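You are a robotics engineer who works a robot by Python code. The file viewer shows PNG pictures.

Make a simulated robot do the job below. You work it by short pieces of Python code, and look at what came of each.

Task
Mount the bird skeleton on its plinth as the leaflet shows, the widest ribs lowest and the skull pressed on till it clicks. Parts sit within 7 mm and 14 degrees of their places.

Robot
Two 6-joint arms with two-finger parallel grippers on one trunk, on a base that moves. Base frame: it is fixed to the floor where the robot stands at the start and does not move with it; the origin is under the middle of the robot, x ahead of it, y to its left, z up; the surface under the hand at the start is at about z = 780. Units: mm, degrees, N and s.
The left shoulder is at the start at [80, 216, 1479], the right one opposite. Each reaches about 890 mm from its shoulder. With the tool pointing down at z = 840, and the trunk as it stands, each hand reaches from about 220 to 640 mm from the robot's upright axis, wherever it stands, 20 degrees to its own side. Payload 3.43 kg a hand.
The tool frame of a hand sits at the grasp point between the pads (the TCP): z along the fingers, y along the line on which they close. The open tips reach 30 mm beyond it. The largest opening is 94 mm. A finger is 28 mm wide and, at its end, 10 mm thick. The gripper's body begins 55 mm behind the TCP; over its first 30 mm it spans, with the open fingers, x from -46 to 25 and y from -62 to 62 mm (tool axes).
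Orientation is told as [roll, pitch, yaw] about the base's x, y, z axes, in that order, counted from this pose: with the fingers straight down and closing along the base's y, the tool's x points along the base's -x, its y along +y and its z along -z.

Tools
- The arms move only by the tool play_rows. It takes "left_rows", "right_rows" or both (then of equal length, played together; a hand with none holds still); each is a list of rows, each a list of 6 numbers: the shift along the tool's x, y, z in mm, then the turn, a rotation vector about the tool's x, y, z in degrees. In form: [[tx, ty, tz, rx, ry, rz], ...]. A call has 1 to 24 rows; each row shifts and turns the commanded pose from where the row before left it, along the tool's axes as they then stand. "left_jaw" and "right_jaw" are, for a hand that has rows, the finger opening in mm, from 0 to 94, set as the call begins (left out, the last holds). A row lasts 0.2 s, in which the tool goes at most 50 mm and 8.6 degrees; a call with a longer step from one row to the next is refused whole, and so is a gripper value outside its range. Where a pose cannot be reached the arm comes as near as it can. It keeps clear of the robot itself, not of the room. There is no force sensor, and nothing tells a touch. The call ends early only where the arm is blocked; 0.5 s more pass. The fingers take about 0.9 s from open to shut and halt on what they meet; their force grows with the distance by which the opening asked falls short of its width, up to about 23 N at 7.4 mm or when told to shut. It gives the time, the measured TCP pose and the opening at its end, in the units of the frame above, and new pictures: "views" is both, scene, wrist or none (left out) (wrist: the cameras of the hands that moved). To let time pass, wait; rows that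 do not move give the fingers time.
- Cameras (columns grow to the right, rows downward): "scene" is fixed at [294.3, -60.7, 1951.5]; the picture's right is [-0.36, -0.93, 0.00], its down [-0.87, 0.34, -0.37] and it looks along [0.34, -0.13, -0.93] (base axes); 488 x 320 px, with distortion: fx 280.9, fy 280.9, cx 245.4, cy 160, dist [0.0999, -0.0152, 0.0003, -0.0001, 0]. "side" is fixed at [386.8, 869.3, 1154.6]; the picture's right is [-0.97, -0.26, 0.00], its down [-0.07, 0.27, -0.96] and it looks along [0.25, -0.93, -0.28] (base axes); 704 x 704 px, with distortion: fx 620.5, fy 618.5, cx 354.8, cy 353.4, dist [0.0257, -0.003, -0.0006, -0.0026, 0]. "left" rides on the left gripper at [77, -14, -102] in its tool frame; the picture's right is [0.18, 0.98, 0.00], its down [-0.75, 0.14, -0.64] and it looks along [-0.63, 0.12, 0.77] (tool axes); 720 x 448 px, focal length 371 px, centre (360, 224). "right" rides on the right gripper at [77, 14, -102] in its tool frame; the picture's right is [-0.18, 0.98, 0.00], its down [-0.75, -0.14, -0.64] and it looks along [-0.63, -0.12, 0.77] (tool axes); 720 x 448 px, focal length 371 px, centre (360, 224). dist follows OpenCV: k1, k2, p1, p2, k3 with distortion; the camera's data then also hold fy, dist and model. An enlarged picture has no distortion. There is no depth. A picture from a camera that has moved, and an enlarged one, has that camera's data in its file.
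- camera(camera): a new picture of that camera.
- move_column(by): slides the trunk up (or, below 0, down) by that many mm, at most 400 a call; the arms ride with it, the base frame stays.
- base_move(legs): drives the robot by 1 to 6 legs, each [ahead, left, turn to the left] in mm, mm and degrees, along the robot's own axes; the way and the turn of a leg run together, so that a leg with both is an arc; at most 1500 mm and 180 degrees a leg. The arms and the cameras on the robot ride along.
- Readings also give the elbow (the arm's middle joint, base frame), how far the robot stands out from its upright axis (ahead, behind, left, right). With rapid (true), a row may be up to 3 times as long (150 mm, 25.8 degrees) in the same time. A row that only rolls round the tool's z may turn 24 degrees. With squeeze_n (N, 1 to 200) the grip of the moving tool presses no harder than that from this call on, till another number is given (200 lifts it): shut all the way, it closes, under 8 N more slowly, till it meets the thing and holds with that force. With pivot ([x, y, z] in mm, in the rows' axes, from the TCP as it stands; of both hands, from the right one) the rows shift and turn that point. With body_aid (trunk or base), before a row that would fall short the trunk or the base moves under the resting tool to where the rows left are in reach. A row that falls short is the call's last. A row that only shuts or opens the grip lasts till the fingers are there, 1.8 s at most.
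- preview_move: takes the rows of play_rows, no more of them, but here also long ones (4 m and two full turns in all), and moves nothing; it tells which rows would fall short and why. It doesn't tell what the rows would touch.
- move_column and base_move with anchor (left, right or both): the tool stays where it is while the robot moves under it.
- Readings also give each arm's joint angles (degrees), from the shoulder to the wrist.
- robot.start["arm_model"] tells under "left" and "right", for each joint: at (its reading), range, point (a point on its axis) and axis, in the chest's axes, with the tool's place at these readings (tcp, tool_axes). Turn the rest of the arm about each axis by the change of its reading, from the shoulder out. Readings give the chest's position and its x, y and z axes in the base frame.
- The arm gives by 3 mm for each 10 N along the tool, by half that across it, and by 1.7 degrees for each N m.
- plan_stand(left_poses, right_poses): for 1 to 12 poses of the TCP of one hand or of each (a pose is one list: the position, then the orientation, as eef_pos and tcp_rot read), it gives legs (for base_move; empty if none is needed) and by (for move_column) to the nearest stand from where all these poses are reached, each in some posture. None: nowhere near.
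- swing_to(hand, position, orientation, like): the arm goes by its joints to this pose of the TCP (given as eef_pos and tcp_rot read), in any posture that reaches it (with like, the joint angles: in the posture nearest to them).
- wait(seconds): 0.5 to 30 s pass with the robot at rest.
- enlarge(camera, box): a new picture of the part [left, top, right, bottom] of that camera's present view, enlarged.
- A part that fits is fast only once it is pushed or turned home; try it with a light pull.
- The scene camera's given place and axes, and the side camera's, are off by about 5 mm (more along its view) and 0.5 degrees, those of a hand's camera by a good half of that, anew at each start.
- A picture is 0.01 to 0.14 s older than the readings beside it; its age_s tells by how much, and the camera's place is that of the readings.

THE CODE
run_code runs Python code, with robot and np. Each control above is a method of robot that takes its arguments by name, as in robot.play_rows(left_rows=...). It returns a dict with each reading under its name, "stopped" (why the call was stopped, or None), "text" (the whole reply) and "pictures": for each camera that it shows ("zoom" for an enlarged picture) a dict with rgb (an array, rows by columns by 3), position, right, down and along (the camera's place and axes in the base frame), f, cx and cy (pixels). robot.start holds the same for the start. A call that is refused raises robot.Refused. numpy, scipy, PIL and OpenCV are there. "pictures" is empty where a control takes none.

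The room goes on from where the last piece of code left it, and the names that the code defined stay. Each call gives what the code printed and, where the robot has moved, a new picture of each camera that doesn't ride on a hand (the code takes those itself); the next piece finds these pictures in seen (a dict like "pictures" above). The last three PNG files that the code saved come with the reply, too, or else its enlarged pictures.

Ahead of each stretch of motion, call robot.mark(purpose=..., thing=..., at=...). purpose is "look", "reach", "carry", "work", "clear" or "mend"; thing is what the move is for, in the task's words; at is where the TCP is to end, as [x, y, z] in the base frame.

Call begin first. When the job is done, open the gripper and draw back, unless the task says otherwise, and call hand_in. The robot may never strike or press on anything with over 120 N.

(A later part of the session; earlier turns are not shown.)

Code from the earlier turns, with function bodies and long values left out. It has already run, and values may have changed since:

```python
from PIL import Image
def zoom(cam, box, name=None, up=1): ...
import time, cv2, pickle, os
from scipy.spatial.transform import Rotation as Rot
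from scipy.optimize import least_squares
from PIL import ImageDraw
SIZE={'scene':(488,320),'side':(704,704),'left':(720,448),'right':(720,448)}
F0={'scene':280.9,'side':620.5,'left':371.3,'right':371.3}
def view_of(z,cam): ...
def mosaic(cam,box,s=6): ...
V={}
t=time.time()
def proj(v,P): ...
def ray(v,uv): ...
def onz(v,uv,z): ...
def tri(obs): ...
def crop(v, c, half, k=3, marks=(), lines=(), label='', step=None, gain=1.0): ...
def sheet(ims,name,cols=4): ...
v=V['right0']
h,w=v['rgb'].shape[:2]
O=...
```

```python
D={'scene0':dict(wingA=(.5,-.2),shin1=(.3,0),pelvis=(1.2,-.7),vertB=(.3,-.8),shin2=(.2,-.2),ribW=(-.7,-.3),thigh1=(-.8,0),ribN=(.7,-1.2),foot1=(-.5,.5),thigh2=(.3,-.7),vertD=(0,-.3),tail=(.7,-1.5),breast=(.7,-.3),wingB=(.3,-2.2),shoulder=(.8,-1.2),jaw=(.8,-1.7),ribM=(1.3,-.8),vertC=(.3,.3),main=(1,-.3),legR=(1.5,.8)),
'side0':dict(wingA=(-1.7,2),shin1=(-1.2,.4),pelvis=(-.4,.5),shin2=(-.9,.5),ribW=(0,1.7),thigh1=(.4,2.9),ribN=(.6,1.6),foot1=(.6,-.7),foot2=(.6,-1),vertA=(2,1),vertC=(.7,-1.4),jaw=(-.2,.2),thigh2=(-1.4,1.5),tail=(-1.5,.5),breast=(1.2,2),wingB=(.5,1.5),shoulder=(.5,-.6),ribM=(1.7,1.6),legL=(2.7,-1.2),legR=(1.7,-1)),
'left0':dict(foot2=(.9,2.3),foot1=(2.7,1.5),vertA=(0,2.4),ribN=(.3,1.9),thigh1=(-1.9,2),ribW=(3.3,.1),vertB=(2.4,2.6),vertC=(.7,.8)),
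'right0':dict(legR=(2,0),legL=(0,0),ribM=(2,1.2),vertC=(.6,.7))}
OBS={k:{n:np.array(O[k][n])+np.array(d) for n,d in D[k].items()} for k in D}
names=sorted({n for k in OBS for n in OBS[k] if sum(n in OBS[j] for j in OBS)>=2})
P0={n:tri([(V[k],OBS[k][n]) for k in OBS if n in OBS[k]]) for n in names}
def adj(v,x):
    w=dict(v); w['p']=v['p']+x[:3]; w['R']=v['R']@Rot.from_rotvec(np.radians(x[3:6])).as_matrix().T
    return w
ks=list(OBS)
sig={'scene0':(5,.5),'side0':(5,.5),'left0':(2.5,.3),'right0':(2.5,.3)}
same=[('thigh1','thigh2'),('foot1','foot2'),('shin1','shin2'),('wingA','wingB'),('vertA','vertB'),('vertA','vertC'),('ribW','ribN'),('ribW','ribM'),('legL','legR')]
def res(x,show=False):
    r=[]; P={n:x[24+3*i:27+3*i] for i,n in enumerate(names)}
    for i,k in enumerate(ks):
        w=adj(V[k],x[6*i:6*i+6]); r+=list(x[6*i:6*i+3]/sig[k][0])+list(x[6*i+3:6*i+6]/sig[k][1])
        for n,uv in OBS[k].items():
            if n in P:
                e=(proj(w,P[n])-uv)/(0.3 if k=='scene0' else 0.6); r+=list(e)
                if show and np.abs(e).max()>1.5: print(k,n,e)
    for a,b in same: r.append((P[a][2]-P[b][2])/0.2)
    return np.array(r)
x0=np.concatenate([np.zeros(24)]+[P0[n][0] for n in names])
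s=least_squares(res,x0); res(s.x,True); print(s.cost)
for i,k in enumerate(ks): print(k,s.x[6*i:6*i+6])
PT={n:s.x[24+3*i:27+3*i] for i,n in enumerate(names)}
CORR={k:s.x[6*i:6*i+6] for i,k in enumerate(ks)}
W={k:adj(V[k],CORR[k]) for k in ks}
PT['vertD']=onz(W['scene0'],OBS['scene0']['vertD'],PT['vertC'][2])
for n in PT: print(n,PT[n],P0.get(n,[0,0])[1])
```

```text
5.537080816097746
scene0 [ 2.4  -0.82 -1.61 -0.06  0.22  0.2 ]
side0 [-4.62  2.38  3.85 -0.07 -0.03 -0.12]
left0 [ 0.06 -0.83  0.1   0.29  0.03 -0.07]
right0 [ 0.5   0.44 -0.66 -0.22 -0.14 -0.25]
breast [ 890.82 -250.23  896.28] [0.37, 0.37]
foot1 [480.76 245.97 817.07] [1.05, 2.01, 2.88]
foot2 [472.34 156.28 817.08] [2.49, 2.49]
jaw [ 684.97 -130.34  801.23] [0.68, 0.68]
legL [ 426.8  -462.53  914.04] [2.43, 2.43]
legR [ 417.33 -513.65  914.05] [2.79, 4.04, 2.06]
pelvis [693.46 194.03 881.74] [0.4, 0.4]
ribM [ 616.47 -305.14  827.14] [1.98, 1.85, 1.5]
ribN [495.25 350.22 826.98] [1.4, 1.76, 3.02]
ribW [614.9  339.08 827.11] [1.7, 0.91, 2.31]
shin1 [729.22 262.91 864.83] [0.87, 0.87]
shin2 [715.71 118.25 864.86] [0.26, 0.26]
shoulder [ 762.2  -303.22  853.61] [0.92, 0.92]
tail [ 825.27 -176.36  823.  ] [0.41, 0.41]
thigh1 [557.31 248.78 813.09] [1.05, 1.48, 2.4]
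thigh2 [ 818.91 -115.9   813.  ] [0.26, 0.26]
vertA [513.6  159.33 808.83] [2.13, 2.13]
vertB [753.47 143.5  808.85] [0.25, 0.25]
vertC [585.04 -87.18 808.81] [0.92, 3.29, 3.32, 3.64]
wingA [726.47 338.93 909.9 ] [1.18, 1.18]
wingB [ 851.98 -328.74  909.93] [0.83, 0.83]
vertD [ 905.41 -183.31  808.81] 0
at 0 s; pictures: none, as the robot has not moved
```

```python
def rect(v,c,ax,ay,hx,hy,k=6,label='',step=10,grid=False,gain=1.0,lines=()):
    # picture of the plane through c spanned by ax (right) and ay (up), k px per mm
    c=np.asarray(c,float); ax=np.asarray(ax,float); ay=np.asarray(ay,float)
    x0,x1=(-hx,hx) if np.isscalar(hx) else hx; y0,y1=(-hy,hy) if np.isscalar(hy) else hy
    xs=x0+(np.arange(int((x1-x0)*k))+.5)/k; ys=y1-(np.arange(int((y1-y0)*k))+.5)/k
    G=c+xs[None,:,None]*ax+ys[:,None,None]*ay
    uv=(proj(v,G)-0.5).astype(np.float32)
    im=cv2.remap(v['rgb'],uv[...,0],uv[...,1],cv2.INTER_CUBIC)
    if gain!=1: im=np.clip(im.astype(float)*gain,0,255).astype(np.uint8)
    n=np.cross(ax,ay)
    for L in lines:
        col=(255,0,0)
        if isinstance(L,tuple): L,col=L
        d=np.asarray(L)-v['p']; Q=v['p']+d*(((c-v['p'])@n)/(d@n))[:,None]-c
        pts=np.stack([(Q@ax-x0)*k-.5,(y1-Q@ay)*k-.5],-1)*16
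        cv2.polylines(im,[np.round(pts).astype(np.int32)],False,col,1,cv2.LINE_AA,4)
    im=Image.fromarray(im); d=ImageDraw.Draw(im,'RGBA')
    for x in np.arange(np.ceil(x0/step)*step,x1,step):
        X=(x-x0)*k; d.line([(X,0),(X,im.height if (grid or x==0) else 6)],fill=(0,255,255,90)); d.text((X-6,7),'%g'%x,fill=(255,255,0))
    for y in np.arange(np.ceil(y0/step)*step,y1,step):
        Y=(y1-y)*k; d.line([(0,Y),(im.width if (grid or y==0) else 6,Y)],fill=(0,255,255,90)); d.text((8,Y-5),'%g'%y,fill=(255,255,0))
    if label: d.text((40,im.height-14),label,fill=(0,255,0))
    return im
def elev(v,c,hx,hy,**kw):
    d=np.array(c,float)-v['p']; d[2]=0; d/=np.linalg.norm(d)
    return rect(v,c,np.cross(d,[0,0,1.]),[0,0,1.],hx,hy,**kw)
def plan(v,c,hx,hy,yaw=0,**kw):
    a=np.radians(yaw)
    return rect(v,c,[np.sin(a),-np.cos(a),0],[np.cos(a),np.sin(a),0],hx,hy,**kw)
d=PT['legL']-PT['legR']; print('leg spacing',np.linalg.norm(d),'yaw',np.degrees(np.arctan2(-d[0],d[1])))
S=W['side0']
sl,e=tri([(S,(2378,611)),(W['right0'],(933,1076))]); print('sleeve top',sl,e)
print('leg base',tri([(S,(2464,836)),(W['right0'],(1240,515))]))
print('cone',tri([(S,(2370,806)),(W['right0'],(1150,800))]))
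for z in (1100,1110,1120,1130,1140): print(onz(W['scene0'],OBS['scene0']['main'],z))
print('mat',tri([(S,(1922,1234)),(W['left0'],(1193,537)),(W['right0'],(4066,785))]))
sheet([elev(S,PT[n],(-25,25),(-90,10),k=7,label=n,grid=True,gain=1.2) for n in ('shin1','pelvis','wingA','breast')],'a.png',4)
sheet([elev(S,PT[n],(-25,25),(-45,10),k=7,label=n,grid=True,gain=1.2) for n in ('foot1','thigh1','ribW','vertA','vertC','jaw','tail','shoulder')],'b.png',4)
sheet([plan(W[k],PT[n],12,12,k=14,label=n,step=2,grid=True) for k,n in (('left0','foot2'),('left0','foot1'),('left0','vertA'),('left0','vertC'),('right0','ribM'),('right0','legL'),('left0','thigh1'),('left0','ribW'))],'c.png',4)
```

```text
leg spacing 51.98705641522381 yaw -10.495320628753003
sleeve top [ 463.22 -495.63  882.01] [0.8, 0.8]
leg base (array([ 427.04, -464.25,  807.69]), [0.15, 0.15])
cone (array([ 462.82, -495.18,  808.73]), [0.07, 0.07])
[ 470.4  -513.61 1100.  ]
[ 468.36 -508.29 1110.  ]
[ 466.32 -502.97 1120.  ]
[ 464.27 -497.65 1130.  ]
[ 462.23 -492.33 1140.  ]
mat (array([550.96, -66.28, 790.21]), [0.16, 0.2, 0.15])
at 0 s; pictures: a.png, b.png, c.png
```

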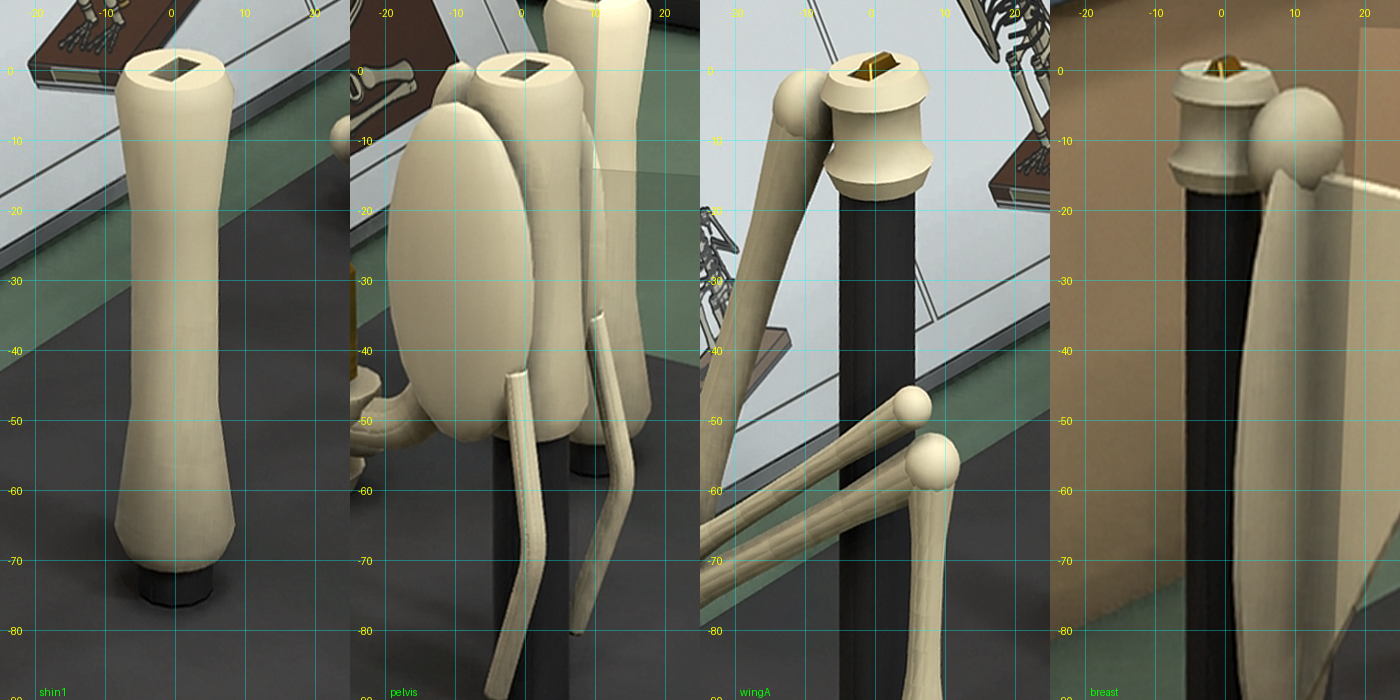

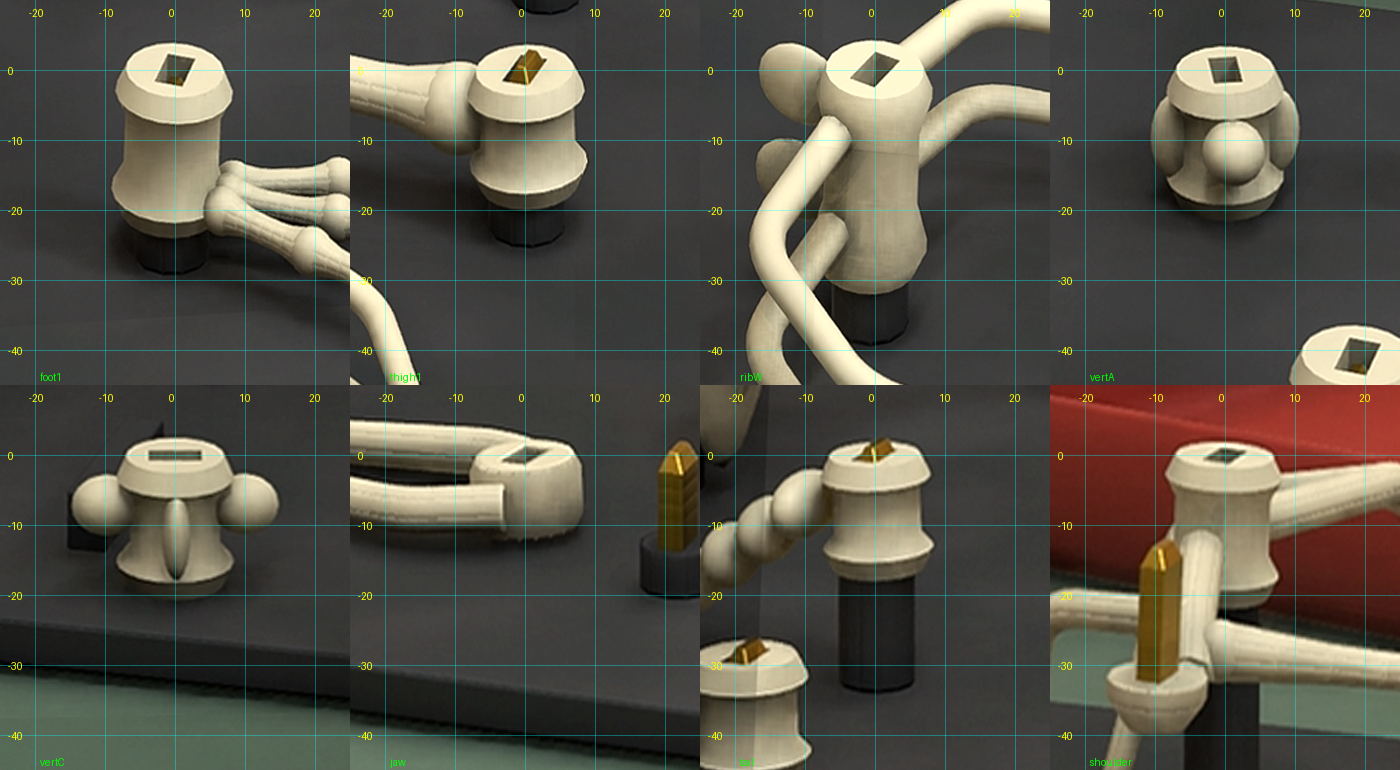

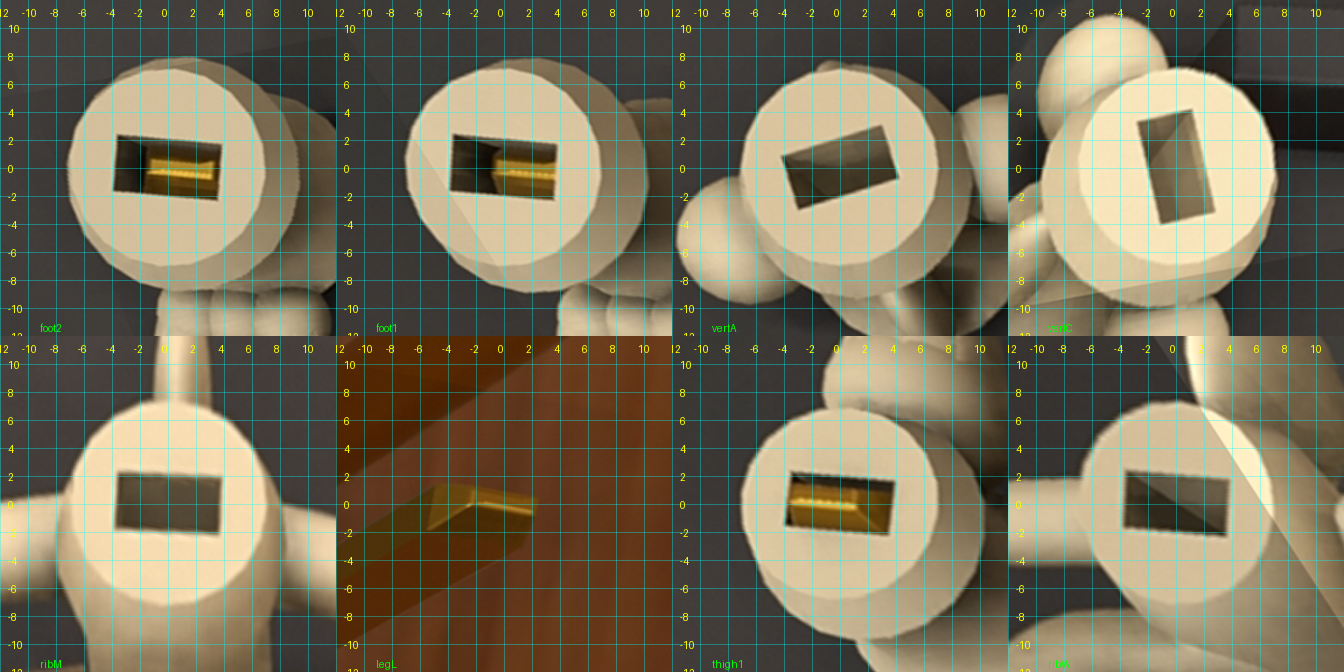

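```python
V['side1']=mosaic('side',[385,85,560,330],s=4); S1=adj(V['side1'],CORR['side0'])
tl=np.array(robot.start['left_eef_pos'])
a=rect(S1,tl,[-1,0,0],[0,0,1],(-80,150),(-40,270),k=3.5,grid=True,step=20,gain=1.5)
b=rect(S1,tl+[0,57,0],[-1,0,0],[0,0,1],(-60,60),(-40,115),k=7,grid=True,step=10,gain=1.5)
sheet([a,b],'a.png',2)
SC=W['scene0']
ims=[plan(SC,PT[n]-[0,0,7],60,(-85,25),yaw=y,k=4,grid=True,label=n) for n,y in (('ribW',-5.4),('ribM',-3.3),('ribN',-5.4))]
ims+=[plan(W[k],PT[n]-[0,0,7],60,(-85,25),yaw=y,k=4,grid=True,label=n) for k,n,y in (('left0','ribW',-5.4),('right0','ribM',-3.3),('left0','ribN',-5.4))]
sheet(ims,'b.png',3)
z=zoom('scene',[0,0,488,320]); sc=adj(view_of(z,'scene'),CORR['scene0'])
z=zoom('scene',[170,200,353,320]); sc2=adj(view_of(z,'scene'),CORR['scene0'])
sheet([rect(sc,[0,0,785],[0,-1,0],[1,0,0],(-700,1000),(0,1200),k=.5,step=100,grid=True),rect(sc2,[0,0,300],[0,-1,0],[1,0,0],(-400,400),(0,500),k=.8,step=100,grid=True)],'c.png',2)
```

```text
at 0 s; pictures: a.png, b.png, c.png
```

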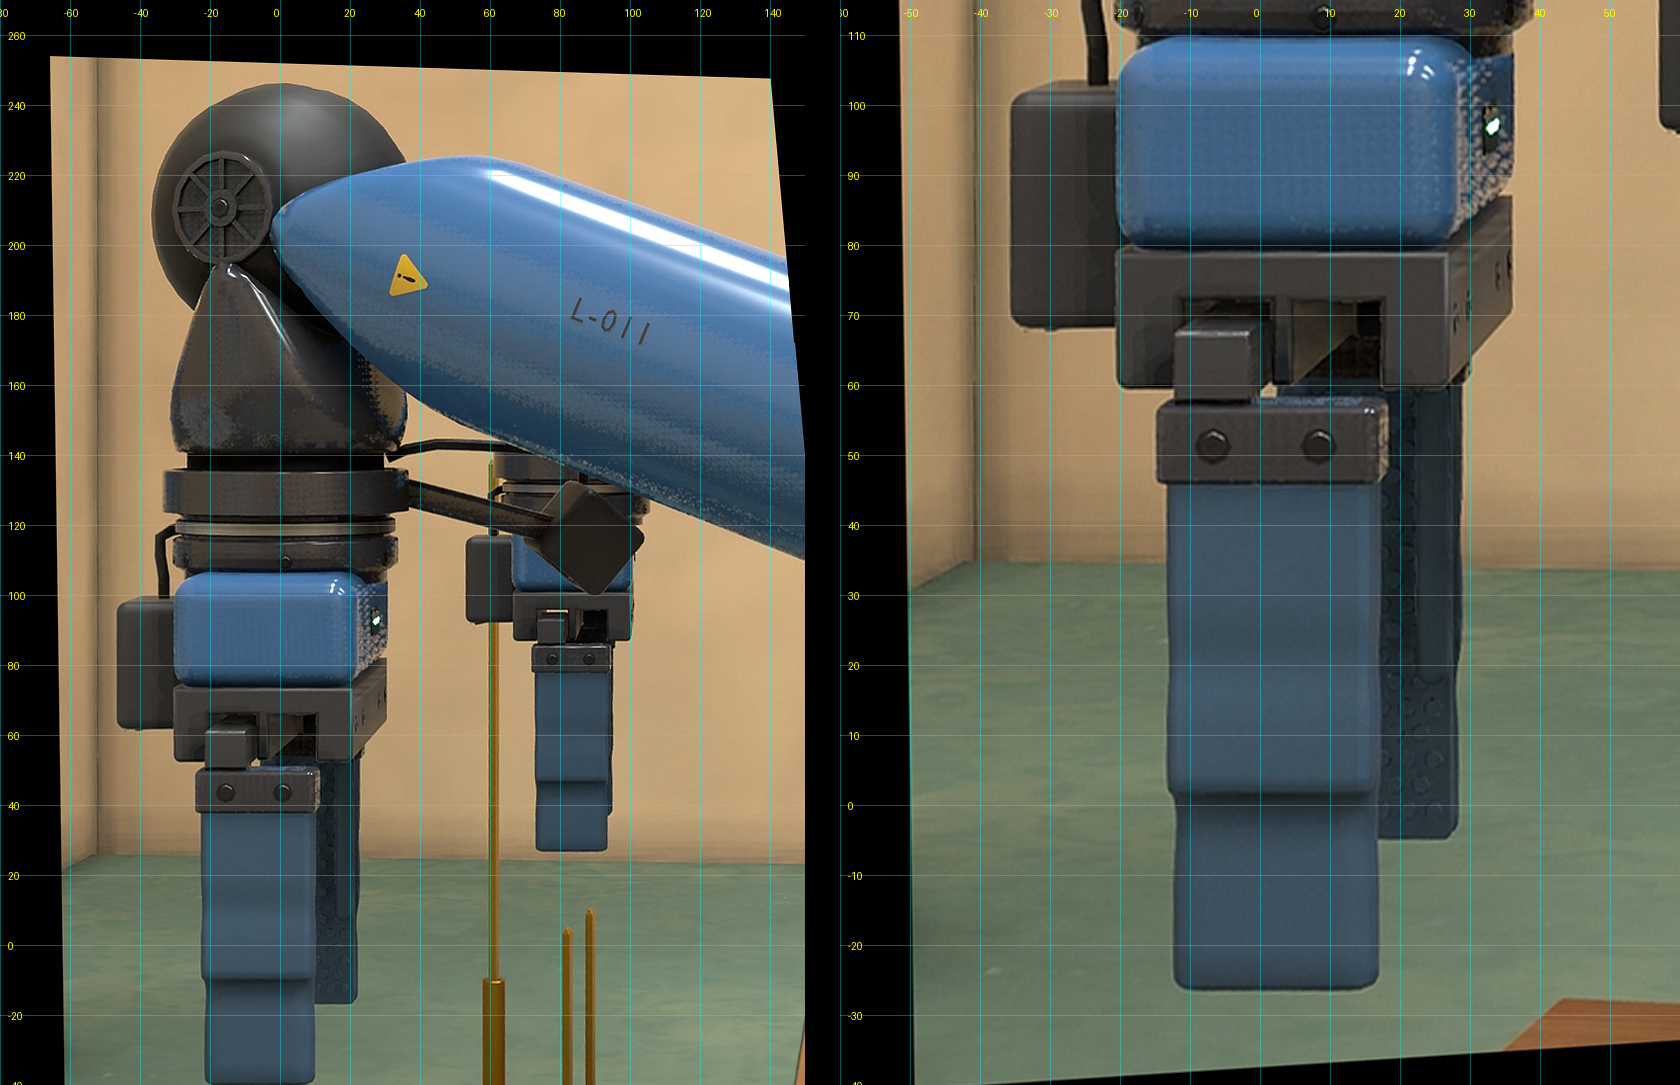

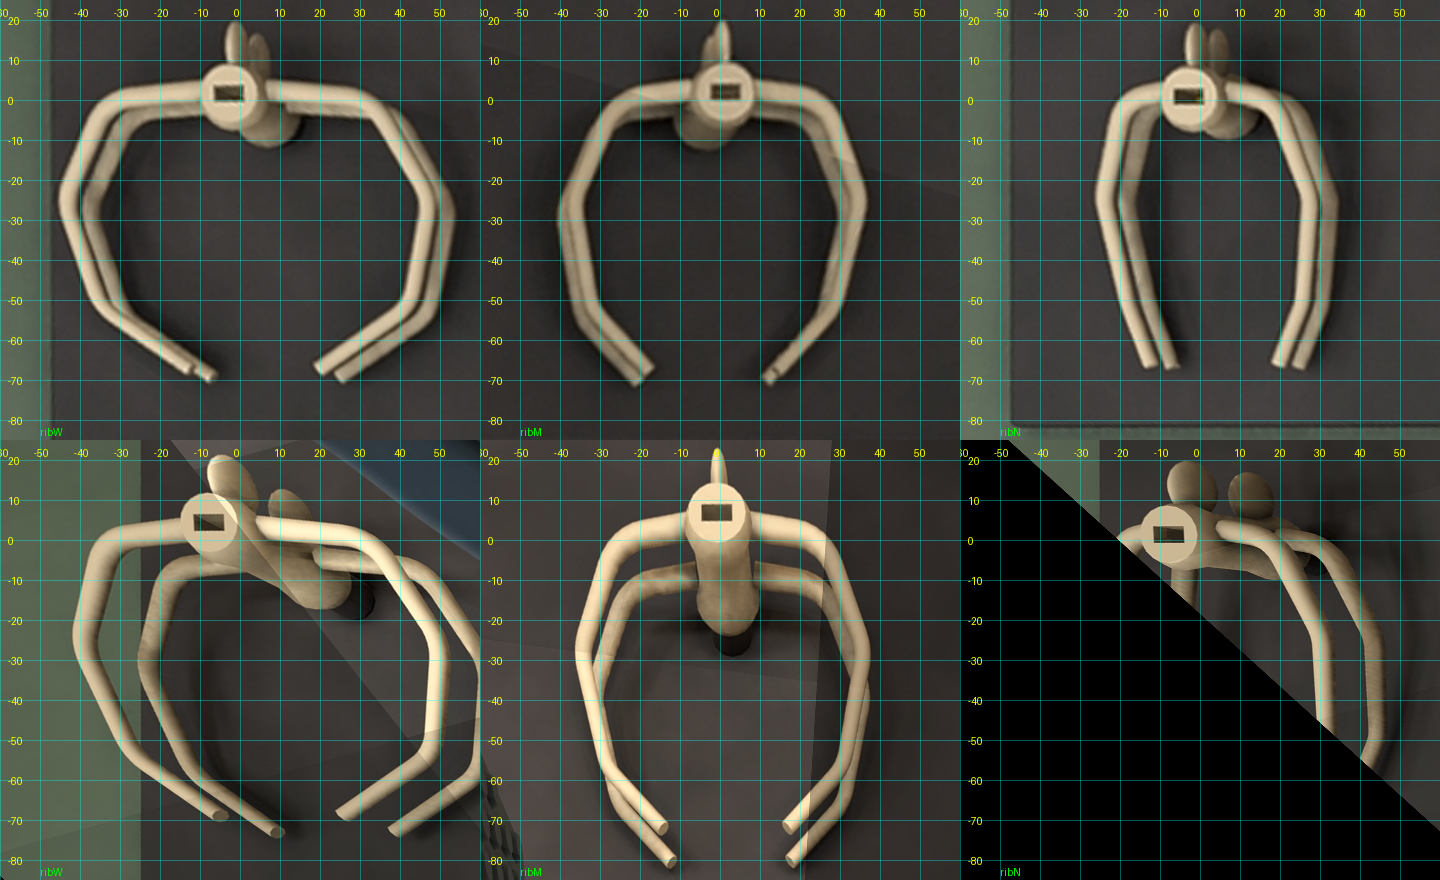

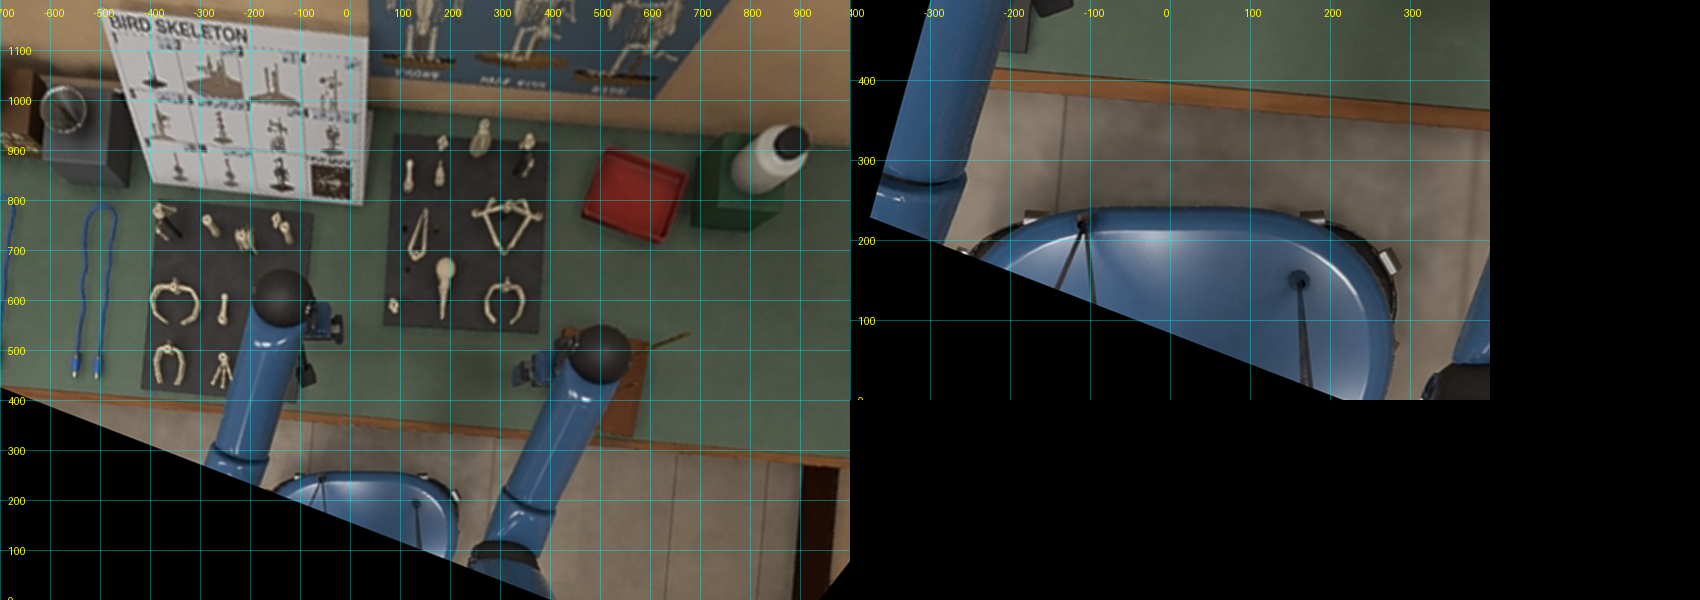

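```python
R0=np.diag([-1.,1,-1])
def Rrpy(rpy): return Rot.from_euler('xyz',rpy,degrees=True).as_matrix()@R0
def pose_of(r,h): return np.array(r[h+'_eef_pos'],float),Rrpy(r[h+'_tcp_rot'])
def finger_lines(op,z0=0):
    Ls=[]
    for s in (1,-1):
        y0,y1=s*op/2,s*(op/2+10)
        Ls.append([[14,y0,z0-40],[14,y0,30],[-14,y0,30],[-14,y0,z0-40]])
        Ls.append([[14,y1,z0],[14,y1,30],[-14,y1,30],[-14,y1,z0]])
        Ls.append([[14,y0,30],[14,y1,30]]); Ls.append([[-14,y0,30],[-14,y1,30]])
    return [np.array(L,float) for L in Ls]
def toW(pose,L): return pose[0]+np.asarray(L,float)@pose[1].T
ims=[]
for h,k in (('left','left0'),('right','right0')):
    ps=pose_of(robot.start,h); v=V[k]
    print(h,(v['p']-ps[0])@ps[1], v['R']@ps[1])
    Ls=[proj(v,toW(ps,L)) for L in finger_lines(94)]
    for s in (1,-1):
        c=proj(v,toW(ps,[0,s*52,20])); ims.append(crop(v,c,350,k=.55,lines=Ls,gain=1.8,label=h))
sheet(ims,'a.png',4)
ims=[]
for h in ('left','right'):
    ps=pose_of(robot.start,h)
    for k,half,kk in (('side0',120,1.6),('scene0',60,3.2)):
        v=W[k]; Ls=[proj(v,toW(ps,L)) for L in finger_lines(94)]
        s=1 if (k=='side0' or h=='right') else -1
        ims.append(crop(v,proj(v,toW(ps,[0,s*52,15])),half,k=kk,lines=Ls,gain=1.8,label=h))
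sheet(ims,'b.png',4)
```

```text
left [  78.2  -13.8 -101.8] [[ 0.18  0.98  0.  ]
 [-0.75  0.14 -0.64]
 [-0.63  0.12  0.77]]
right [  78.12   13.46 -103.4 ] [[-0.18  0.98  0.  ]
 [-0.75 -0.14 -0.64]
 [-0.63 -0.12  0.77]]
at 0 s; pictures: a.png, b.png
```

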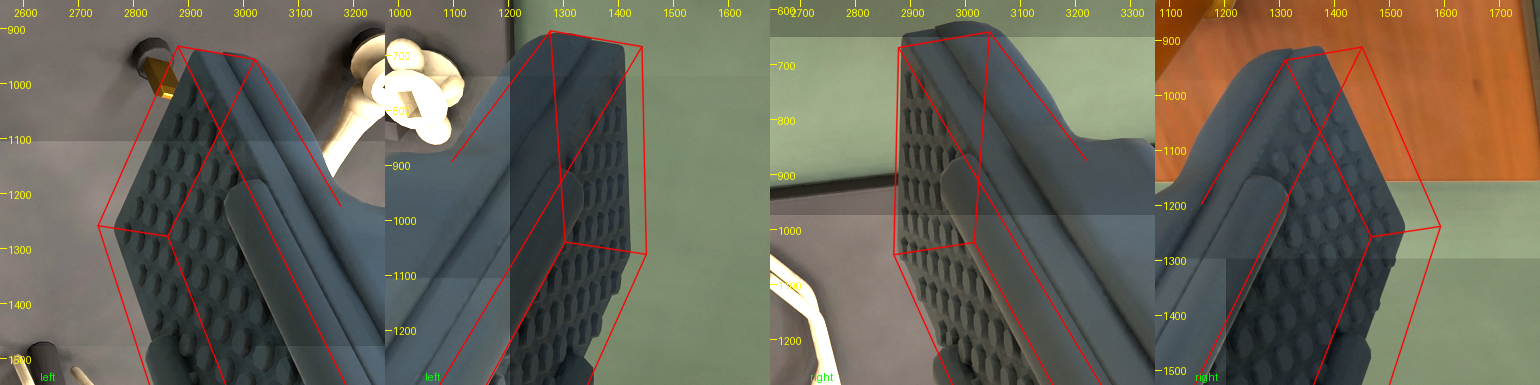

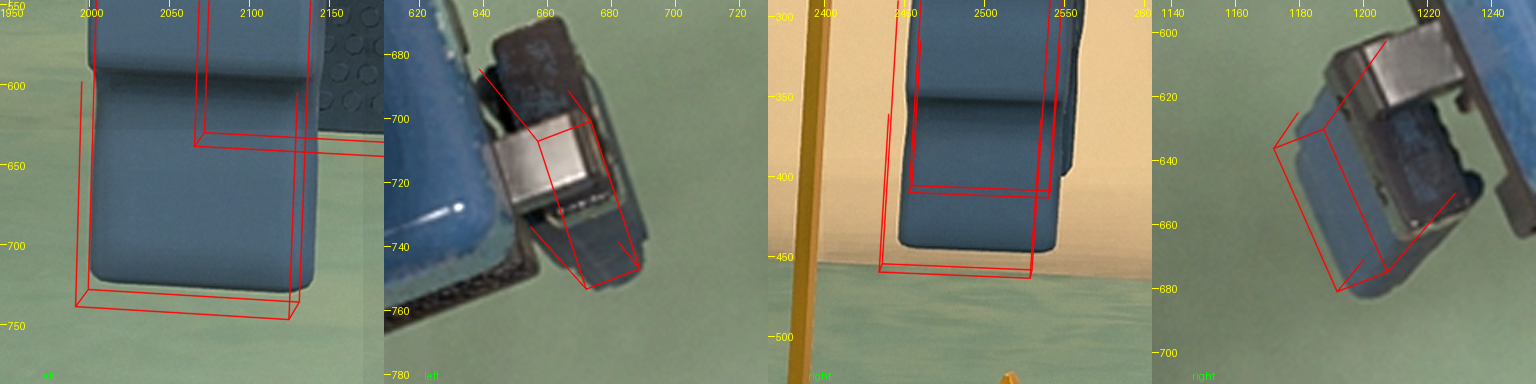

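```python
AM=robot.start['arm_model']; IDX=[0,1,3,4,5,6]
def rotm(axis,deg): return Rot.from_rotvec(np.asarray(axis,float)/np.linalg.norm(axis)*np.radians(deg)).as_matrix()
def Rz(d): c,s=np.cos(np.radians(d)),np.sin(np.radians(d)); return np.array([[c,-s,0],[s,c,0],[0,0,1]])
def Ry(d): c,s=np.cos(np.radians(d)),np.sin(np.radians(d)); return np.array([[c,0,s],[0,1,0],[-s,0,c]])
def Rx(d): c,s=np.cos(np.radians(d)),np.sin(np.radians(d)); return np.array([[1,0,0],[0,c,-s],[0,s,c]])
def Rtool(az,al): return Rz(az)@Ry(-(90-al))@R0     # az: where the fingers point, al: degrees below level
def rpy_of(R): return Rot.from_matrix(R@R0).as_euler('xyz',degrees=True)
def fk(h,q):
    m=AM[h]; R=np.eye(3); t=np.zeros(3); pts=[]
    for j,a in zip(IDX,q):
        p=np.array(m['point'][j]); pts.append(R@p+t)
        Q=rotm(m['axis'][j],a-m['at'][j]); t=t+R@(p-Q@p); R=R@Q
    return R@np.array(m['tcp'])+t, R@np.array(m['tool_axes']).T, pts
L1,L2,O1,O2=364.3,319.7,5.84,6.65
def ik(h,p,R,st):
    # st=(x,y,heading,chest z); gives joints (no wrist flip), elbow and wrist in the base frame
    B=Rz(st[2]); c=np.array([st[0],st[1],st[3]]); sg=1 if h=='left' else -1
    sh=np.array([79.7,215.6*sg,0.2]); w=B.T@(p-205*R[:,2]-c); d=w-sh
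    az=np.degrees(np.arctan2(d[1],d[0])); r=np.hypot(d[0],d[1]); Dd=np.hypot(r,d[2])
    if Dd>L1+L2-1e-6: return None
    el=np.degrees(np.arctan2(d[2],r))
    a1=np.degrees(np.arccos((L1**2+Dd**2-L2**2)/(2*L1*Dd))); a2=np.degrees(np.arccos((L2**2+Dd**2-L1**2)/(2*L2*Dd)))
    up=el-a1; q2=up+90-O1; pf=el+a2+O2; q4=pf+90-q2
    F=Rz(az)@Ry(-pf); T=F.T@B.T@R; z=T[:,2]
    q6=-np.degrees(np.arccos(np.clip(z[0],-1,1))); roll=np.degrees(np.arctan2(z[1],-z[2]))
    T2=(Rx(roll)@Ry(-q6-90)@R0).T@T; tw=np.degrees(np.arctan2(T2[1,0],T2[0,0]))
    e=sh+Rz(az)@np.array([L1*np.cos(np.radians(up)),0,L1*np.sin(np.radians(up))])
    return dict(q=np.array([az*sg,q2,q4,-roll*sg,q6,-tw*sg]),elbow=B@e+c,wrist=B@w+c,shoulder=B@sh+c,D=Dd)
for h in ('left','right'):
    p=np.array([500,100 if h=='left' else -100,900.]); R=Rtool(-25,50); s_=ik(h,p,R,(0,0,0,1400)); f=fk(h,s_['q'])
    print(s_['q'],f[0]+[0,0,1400],np.abs(f[1]-R).max())
LIM=np.array([[-107,107],[-66,124],[2,147],[-164,164],[-115,115],[-172,172]])
def margin(s):
    if s is None: return -99
    return min(np.min(np.minimum(s['q']-LIM[:,0],LIM[:,1]-s['q'])),(684-s['D'])/2)
def tcp_for(corner,R): return np.asarray(corner,float)-R@np.array([14,0,30.])
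YL,YR,YP=-5.4,-3.3,-10.4
yawof=lambda n: YL if PT[n][1]>0 else YR
picks={n:(PT[n]-[0,0,22],Rtool(yawof(n),48)) for n in PT if n not in('legL','legR')}
places={'top':(np.array([463,-495,1140.]),Rtool(YP,48)),'topshin':(np.array([417,-514,950.]),Rtool(YP,48)),'toppel':(np.array([463,-495,1165.]),Rtool(YP,48)),'foot':(np.array([417,-514,806.]),Rtool(YP,48)),'footL':(np.array([427,-462,806.]),Rtool(YP,48))}
def zr(c,R,st3,m=6):
    zs=[z for z in range(1100,1510,10) if margin(ik('right',tcp_for(c,R),R,(*st3,z)))>m]
    return (zs[0],zs[-1]) if zs else None
for st3 in ((40,110,20),(60,110,15),(80,130,15),(60,160,15)):
    print(st3,Rz(st3[2])@[79.7,-215.6,0]+[st3[0],st3[1],0])
    print({n:zr(*picks[n],st3) for n in picks}); print({n:zr(*places[n],st3) for n in places})
for uv in ((622,650),(660,540),(700,425),(630,700),(700,480),(650,700),(703,555)):
    s0=view_of(robot.start['pictures']['side'],'side'); d=ray(s0,uv); print(uv,[s0['p']+d*(y-s0['p'][1])/d[1] for y in (110,-160)])
```

```text
[-11.26  -7.76 108.17   9.99 -61.59 -15.4 ] [500.07 100.03 900.13] 0.00015197345783779515
[-29.65  -1.57 101.83 -32.59 -76.73  55.55] [ 500.1  -100.1   900.09] 0.00010167554031281778
(40, 110, 20) [188.63 -65.34   0.  ]
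{'breast': (1100, 1390), 'foot1': (1160, 1500), 'foot2': (1150, 1500), 'jaw': (1100, 1500), 'pelvis': (1100, 1500), 'ribM': (1100, 1500), 'ribN': (1140, 1480), 'ribW': (1100, 1430), 'shin1': (1100, 1440), 'shin2': (1100, 1500), 'shoulder': (1100, 1480), 'tail': (1100, 1430), 'thigh1': (1100, 1500), 'thigh2': (1100, 1430), 'vertA': (1120, 1500), 'vertB': (1100, 1440), 'vertC': (1140, 1500), 'wingA': (1100, 1420), 'wingB': (1100, 1410), 'vertD': (1100, 1300)}
{'top': (1440, 1500), 'topshin': (1270, 1500), 'toppel': (1460, 1500), 'foot': (1130, 1500), 'footL': (1140, 1500)}
(60, 110, 15) [192.79 -77.63   0.  ]
{'breast': (1100, 1400), 'foot1': (1160, 1500), 'foot2': (1150, 1500), 'jaw': (1100, 1500), 'pelvis': (1100, 1500), 'ribM': (1100, 1500), 'ribN': (1140, 1470), 'ribW': (1100, 1420), 'shin1': (1100, 1440), 'shin2': (1100, 1500), 'shoulder': (1100, 1490), 'tail': (1100, 1440), 'thigh1': (1100, 1500), 'thigh2': (1100, 1440), 'vertA': (1130, 1500), 'vertB': (1100, 1440), 'vertC': (1150, 1500), 'wingA': (1100, 1410), 'wingB': (1100, 1430), 'vertD': (1100, 1310)}
{'top': (1450, 1500), 'topshin': (1280, 1500), 'toppel': (1470, 1500), 'foot': (1130, 1500), 'footL': (1140, 1500)}
(80, 130, 15) [212.79 -57.63   0.  ]
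{'breast': (1100, 1420), 'foot1': (1170, 1500), 'foot2': (1160, 1500), 'jaw': (1100, 1500), 'pelvis': (1110, 1500), 'ribM': (1100, 1500), 'ribN': (1160, 1490), 'ribW': (1100, 1450), 'shin1': (1100, 1470), 'shin2': (1100, 1500), 'shoulder': (1100, 1490), 'tail': (1100, 1450), 'thigh1': (1120, 1500), 'thigh2': (1100, 1460), 'vertA': (1130, 1500), 'vertB': (1100, 1470), 'vertC': (1170, 1500), 'wingA': (1100, 1450), 'wingB': (1100, 1440), 'vertD': (1100, 1340)}
{'top': (1450, 1500), 'topshin': (1280, 1500), 'toppel': (1480, 1500), 'foot': (1140, 1500), 'footL': (1150, 1500)}
(60, 160, 15) [192.79 -27.63   0.  ]
{'breast': (1100, 1370), 'foot1': (1160, 1500), 'foot2': (1170, 1500), 'jaw': (1100, 1500), 'pelvis': (1100, 1500), 'ribM': (1100, 1500), 'ribN': (1150, 1500), 'ribW': (1100, 1460), 'shin1': (1100, 1480), 'shin2': (1100, 1500), 'shoulder': (1100, 1460), 'tail': (1100, 1420), 'thigh1': (1110, 1500), 'thigh2': (1100, 1430), 'vertA': (1120, 1500), 'vertB': (1100, 1460), 'vertC': (1140, 1500), 'wingA': (1100, 1460), 'wingB': (1100, 1390), 'vertD': (1100, 1300)}
{'top': (1420, 1500), 'topshin': (1250, 1500), 'toppel': (1450, 1500), 'foot': (1110, 1470), 'footL': (1130, 1500)}
(622, 650) [array([216.23, 110.  , 533.56]), array([ 155.58, -160.  ,  312.73])]
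(660, 540) [array([191.4 , 110.  , 707.61]), array([ 121.91, -160.  ,  548.67])]
(700, 425) [array([168.44, 110.  , 866.55]), array([  90.79, -160.  ,  764.13])]
(630, 700) [array([196.95, 110.  , 454.39]), array([ 129.44, -160.  ,  205.41])]
(700, 480) [array([158.36, 110.  , 796.03]), array([  77.13, -160.  ,  668.52])]
(650, 700) [array([172.33, 110.  , 460.89]), array([  96.07, -160.  ,  214.21])]
(703, 555) [array([140.52, 110.  , 694.82]), array([  52.94, -160.  ,  531.32])]
at 0 s; pictures: none, as the robot has not moved
```

```python
st3=(88,150,12); AL=46
picks={n:(PT[n]-[0,0,20],Rtool(yawof(n),AL)) for n in PT if n not in('legL','legR')}
places={k:(v[0],Rtool(YP,AL)) for k,v in places.items()}
print({n:zr(*picks[n],st3) for n in picks}); print({n:zr(*places[n],st3) for n in places})
def row_between(a,b):
    return list(a[1].T@(b[0]-a[0]))+list(Rot.from_matrix(a[1].T@b[1]).as_rotvec(degrees=True))
cur=pose_of(robot.start,'right'); B=Rz(st3[2])
for n,(c,R) in [(k,picks[k]) for k in ('foot2','foot1','ribN','ribW','wingA','vertC')]+list(places.items()):
    p=B.T@(tcp_for(c,R)-[st3[0],st3[1],0]); Rr=B.T@R
    mid=(np.array([420,-200,1150.]),Rtool(-20,50))
    r=robot.preview_move(right_rows=[[float(x) for x in row_between(cur,mid)],[float(x) for x in row_between(mid,(p,Rr))]])
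    print(n,r['text'][:400].replace('\n',' | '))
print(robot.plan_stand(right_poses=[[float(x) for x in list(tcp_for(*picks[n]))+list(rpy_of(picks[n][1]))] for n in ('foot2','wingA','vertD','ribN')]+[[float(x) for x in list(tcp_for(*places[n]))+list(rpy_of(places[n][1]))] for n in ('foot','top')])['text'])
```

```text
{'breast': (1100, 1420), 'foot1': (1160, 1500), 'foot2': (1160, 1500), 'jaw': (1100, 1500), 'pelvis': (1100, 1500), 'ribM': (1100, 1500), 'ribN': (1150, 1500), 'ribW': (1100, 1460), 'shin1': (1100, 1480), 'shin2': (1100, 1500), 'shoulder': (1100, 1490), 'tail': (1100, 1450), 'thigh1': (1110, 1500), 'thigh2': (1100, 1460), 'vertA': (1120, 1500), 'vertB': (1100, 1470), 'vertC': (1170, 1500), 'wingA': (1100, 1470), 'wingB': (1100, 1430), 'vertD': (1100, 1340)}
{'top': (1430, 1500), 'topshin': (1260, 1500), 'toppel': (1460, 1500), 'foot': (1120, 1480), 'footL': (1130, 1500)}
foot2 every row is in reach
foot1 every row is in reach
ribN right hand would fall short: row 2 (row 2: the arm would meet the robot's body; short by 66.0 mm and 1.0 degrees; no clear posture reaches the last pose from here; it does with the base 0.0 mm ahead and 100.0 to the left; it does with the tool turned by [10.0, 8.0, 7.0] degrees about the base axes; with body_aid the robot looks for a place from which the rows are in reach)
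ribW right hand would fall short: row 2 (row 2: the arm would meet the other arm; short by 192.0 mm and 3.0 degrees; another posture of the arm reaches the last pose; with body_aid the robot looks for a place from which the rows are in reach)
wingA right hand would fall short: row 2 (row 2: the arm would meet the other arm; short by 173.0 mm and 2.0 degrees; the last pose is in reach with the trunk moved by -250.0 mm; with body_aid the robot looks for a place from which the rows are in reach)
vertC every row is in reach
top right hand would fall short: row 2 (row 2: joint 3 at its end (1 is at the shoulder); short by 514.0 mm and 4.0 degrees; another posture of the arm reaches the last pose; with body_aid the robot looks for a place from which the rows are in reach)
topshin right hand would fall short: row 2 (row 2: joint 3 at its end (1 is at the shoulder); short by 532.0 mm and 4.0 degrees; another posture of the arm reaches the last pose; with body_aid the robot looks for a place from which the rows are in reach)
toppel right hand would fall short: row 2 (row 2: joint 3 at its end (1 is at the shoulder); short by 517.0 mm and 4.0 degrees; another posture of the arm reaches the last pose; with body_aid the robot looks for a place from which the rows are in reach)
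foot right hand would fall short: row 2 (row 2: the arm would meet the robot's body; short by 505.0 mm and 4.0 degrees; another posture of the arm reaches the last pose; with body_aid the robot looks for a place from which the rows are in reach)
footL right hand would fall short: row 2 (row 2: the arm would meet the robot's body; short by 456.0 mm and 3.0 degrees; another posture of the arm reaches the last pose; with body_aid the robot looks for a place from which the rows are in reach)
legs: None
by: None
at 0 s; pictures: scene, side
```

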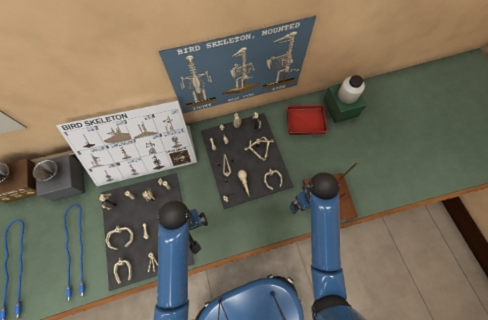

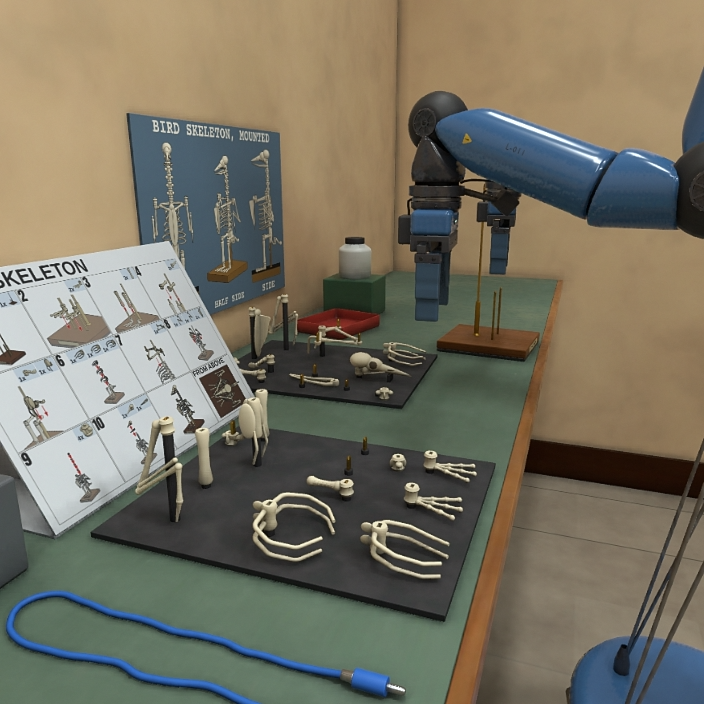

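```python
from scipy.spatial.transform import Slerp
def arc(a,b,sh,n=8,rmin=380):
    # wrist swings round the shoulder's upright axis
    wa=a[0]-205*a[1][:,2]-sh; wb=b[0]-205*b[1][:,2]-sh
    ta,tb=np.arctan2(wa[1],wa[0]),np.arctan2(wb[1],wb[0]); ra,rb=np.hypot(*wa[:2]),np.hypot(*wb[:2])
    sl=Slerp([0,1],Rot.from_matrix([a[1],b[1]])); out=[]
    for s in np.linspace(0,1,n+1)[1:]:
        t=ta+(tb-ta)*s; r=ra+(rb-ra)*s; R=sl(s).as_matrix()
        out.append((sh+np.array([r*np.cos(t),r*np.sin(t),wa[2]+(wb[2]-wa[2])*s])+205*R[:,2],R))
    return out
def rows_of(start,poses):
    out=[]; a=start
    for b in poses: out.append([float(x) for x in row_between(a,b)]); a=b
    return out
curL=pose_of(robot.start,'left'); curR=pose_of(robot.start,'right')
parkL=(np.array([150,600,1000.]),Rtool(70,90))
def test(st3,items,dz=0):
    B=Rz(st3[2])
    for n,(c,R) in items:
        tgt=(B.T@(tcp_for(c,R)-[st3[0],st3[1],dz]),B.T@R)
        mid=(np.array([600,-216,1000.]),Rtool(0,50))
        up=(tgt[0]+[0,0,max(0,960-tgt[0][2])],tgt[1])
        pr=[curR,curR,curR,mid]+arc(mid,up,np.array([80,-216,0.]),6)+[tgt]
        pl=arc(curL,parkL,np.array([80,216,0.]),3)+[parkL]*8
        r=robot.preview_move(right_rows=rows_of(curR,pr),left_rows=rows_of(curL,pl))
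        if 'every row' not in r['text']: print('  ',n,r['text'][:230].replace('\n',' | '))
items=[(k,picks[k]) for k in ('foot2','foot1','ribN','ribW','wingA','vertA','thigh1')]+list(places.items())
for s3 in ((88,150,12),(70,160,17),(50,160,20)):
    print(s3); test(s3,items,-20)
```

```text
(88, 150, 12)
   ribN right hand would fall short: row 10, 11 (row 10: the arm would meet the robot's body; short by 24.0 mm and 1.0 degrees; no clear posture reaches the last pose from here; it does with the base 0.0 mm ahead and 100.0 to the left; it
(70, 160, 17)
(50, 160, 20)
at 0 s; pictures: scene, side
```

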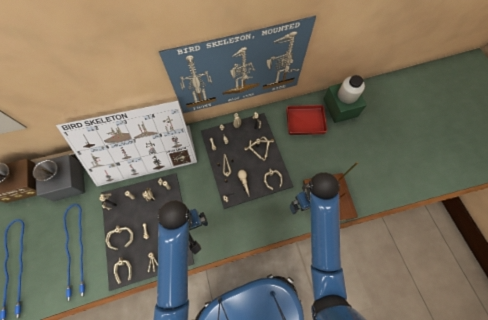

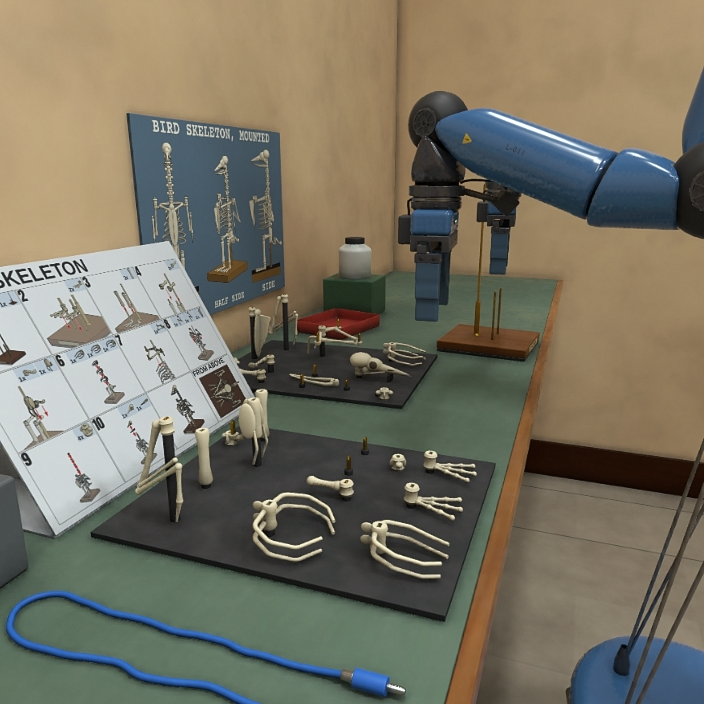

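```python
LAST={'r':robot.start}
def stand():
    r=LAST['r']; s=r['robot x, y, heading']; return (s[0],s[1],s[2],r['chest position'][2])
def brief(r,h='right'):
    LAST['r']=r
    print('t',r['time'],'stop',r['stopped'],'|',h,r[h+'_eef_pos'],r[h+'_tcp_rot'],'open',r[h+'_opening'],'q',r[h+'_joint angles'],'chest',r['chest position'])
def fl(x): return [float(round(a,3)) for a in x]
def mark(purpose,thing,at): robot.mark(purpose=purpose,thing=thing,at=fl(at))
def dense(wps,rad):
    # wps: poses; corners rounded with the radii rad; gives fine points and a running waypoint index
    P=[np.asarray(w[0],float) for w in wps]; n=len(P); pts=[P[0]]; us=[0.]
    Ls=[max(np.linalg.norm(P[i+1]-P[i]),1e-6) for i in range(n-1)]
    rin=[0]*n; rout=[0]*n
    for i in range(1,n-1):
        r=rad[i-1] if not np.isscalar(rad) else rad
        rin[i],rout[i]=(r,r) if np.isscalar(r) else r
    for i in range(n-1):
        tot=rout[i]+rin[i+1]
        if tot>Ls[i]: rout[i]*=Ls[i]/tot; rin[i+1]*=Ls[i]/tot
    for i in range(n-1):
        a=rout[i]/Ls[i]; b=1-rin[i+1]/Ls[i]
        if b-a>1e-9:
            for s in np.linspace(a,b,max(12,int((b-a)*Ls[i])))[1:]: pts.append(P[i]+s*(P[i+1]-P[i])); us.append(i+s)
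        if i<n-2 and rin[i+1]>0:
            c=rout[i+1]/Ls[i+1]; A=P[i]+b*(P[i+1]-P[i]); C=P[i+1]+c*(P[i+2]-P[i+1])
            for s in np.linspace(0,1,max(12,int(rin[i+1]+rout[i+1])))[1:]:
                pts.append((1-s)**2*A+2*s*(1-s)*P[i+1]+s*s*C); us.append((1-s)**2*(i+b)+2*s*(1-s)*(i+1)+s*s*(i+1+c))
    return np.array(pts),np.clip(np.array(us),0,n-1)
def timed(wps,rad=0,vmax=48,acc=22,wmax=8.0,vend=None):
    pts,us=dense(wps,rad); sl=Slerp(np.arange(len(wps)),Rot.from_matrix([w[1] for w in wps])); Rs=sl(us)
    dp=np.linalg.norm(np.diff(pts,axis=0),axis=1); da=np.degrees((Rs[:-1].inv()*Rs[1:]).magnitude())
    ds=np.maximum(np.maximum(dp,da*48/wmax),1e-6); s=np.r_[0,np.cumsum(ds)]
    vm=np.array(vmax if not np.isscalar(vmax) else [vmax]*(len(wps)-1),float)
    v=vm[np.minimum(us.astype(int),len(vm)-1)].copy()
    T=np.diff(pts,axis=0)/ds[:,None]; kap=np.linalg.norm(np.diff(T,axis=0),axis=1)/ds[1:]
    v[1:-1]=np.minimum(v[1:-1],np.maximum(np.sqrt(1.5*acc/np.maximum(kap,1e-9)),8))
    v[0]=v[-1]=0
    for i in range(1,len(v)): v[i]=min(v[i],np.sqrt(v[i-1]**2+2*acc*ds[i-1]))
    for i in range(len(v)-2,-1,-1): v[i]=min(v[i],np.sqrt(v[i+1]**2+2*acc*ds[i]))
    t=np.r_[0,np.cumsum(2*ds/(v[:-1]+v[1:]))]; N=max(1,int(np.ceil(t[-1]-1e-6))); tt=np.linspace(0,t[-1],N+1)[1:]
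    pp=np.stack([np.interp(tt,t,pts[:,k]) for k in range(3)],1); uu=np.interp(tt,t,us)
    return [(p,R) for p,R in zip(pp,sl(np.clip(uu,0,len(wps)-1)).as_matrix())]
CMD={}
def go(poses,jaw=None,h='right',**kw):
    assert len(poses)<=24,len(poses)
    a={h+'_rows':rows_of(CMD[h],poses)}
    if jaw is not None: a[h+'_jaw']=float(jaw)
    r=robot.play_rows(**a,**kw); CMD[h]=poses[-1]; brief(r,h)
    p,R=pose_of(r,h); print('   err',p-CMD[h][0],Rot.from_matrix(R@CMD[h][1].T).as_rotvec(degrees=True))
    if r['stopped'] or 'short' in r['text']: print(r['text'])
    return r
def check(poses,h='right',start=None,st=None):
    st=st or stand(); ms=[ik(h,p,R,st) for p,R in poses]
    print('rows',len(poses),'least margin',round(min(margin(m) for m in ms),1),'last q',None if ms[-1] is None else ms[-1]['q'])
    if len(poses)<=24:
        t=robot.preview_move(**{h+'_rows':rows_of(start or CMD[h],poses)})['text']; print('  ',t[:300]); return 'every row' in t
mark('reach','foot',[552,-38,1004])
r=robot.base_move(legs=[[93,148,17]]); brief(r); brief(r,'left'); print(r['text'])
print({k:v for k,v in r['pictures']['scene'].items() if k!='rgb'})
```

```text
t 1.7 stop None | right [571.5, -43.0, 1003.8] [0.3, -0.1, 16.9] open 94.0 q [19.5, 3.0, 0.0, 110.2, 0.0, -113.2, -19.4] chest [69.3, 153.8, 1478.4]
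t 1.7 stop None | left [521.4, 358.0, 1005.1] [0.2, -0.1, 17.0] open 94.0 q [-20.5, 14.8, 0.0, 94.9, 0.0, -109.7, 20.5] chest [69.3, 153.8, 1478.4]
time: 1.7
left_eef_pos: [521.4, 358.0, 1005.1]
left_tcp_rot: [0.2, -0.1, 17.0]
left_opening: 94.0
left_joint angles: [-20.5, 14.8, 0.0, 94.9, 0.0, -109.7, 20.5]
left_elbow: [212.1, 380.8, 1140.9]
right_eef_pos: [571.5, -43.0, 1003.8]
right_tcp_rot: [0.3, -0.1, 16.9]
right_opening: 94.0
right_joint angles: [19.5, 3.0, 0.0, 110.2, 0.0, -113.2, -19.4]
right_elbow: [266.1, -27.9, 1119.0]
trunk travel left (down, up): [-810.0, 30.0]
robot x, y, heading: [71.6, 159.3, 17.0]
stands out: [539.0, 381.0, 346.0, 402.0]
chest position: [69.3, 153.8, 1478.4]
chest axes: [[0.9565, 0.2918, 0.0014], [-0.2918, 0.9565, 0.0036], [-0.0003, -0.0038, 1.0]]
{'position': array([ 294.3,  -60.7, 1951.5]), 'right': array([-0.36, -0.93,  0.  ]), 'down': array([-0.87,  0.34, -0.37]), 'along': array([ 0.34, -0.13, -0.93]), 'f': 280.9, 'cx': 245.4, 'cy': 160.0, 'fy': 280.9, 'dist': array([ 0.1 , -0.02,  0.  , -0.  ,  0.  ]), 'model': 'radial', 'age_s': 0.087}
at 2 s; pictures: scene, side
```

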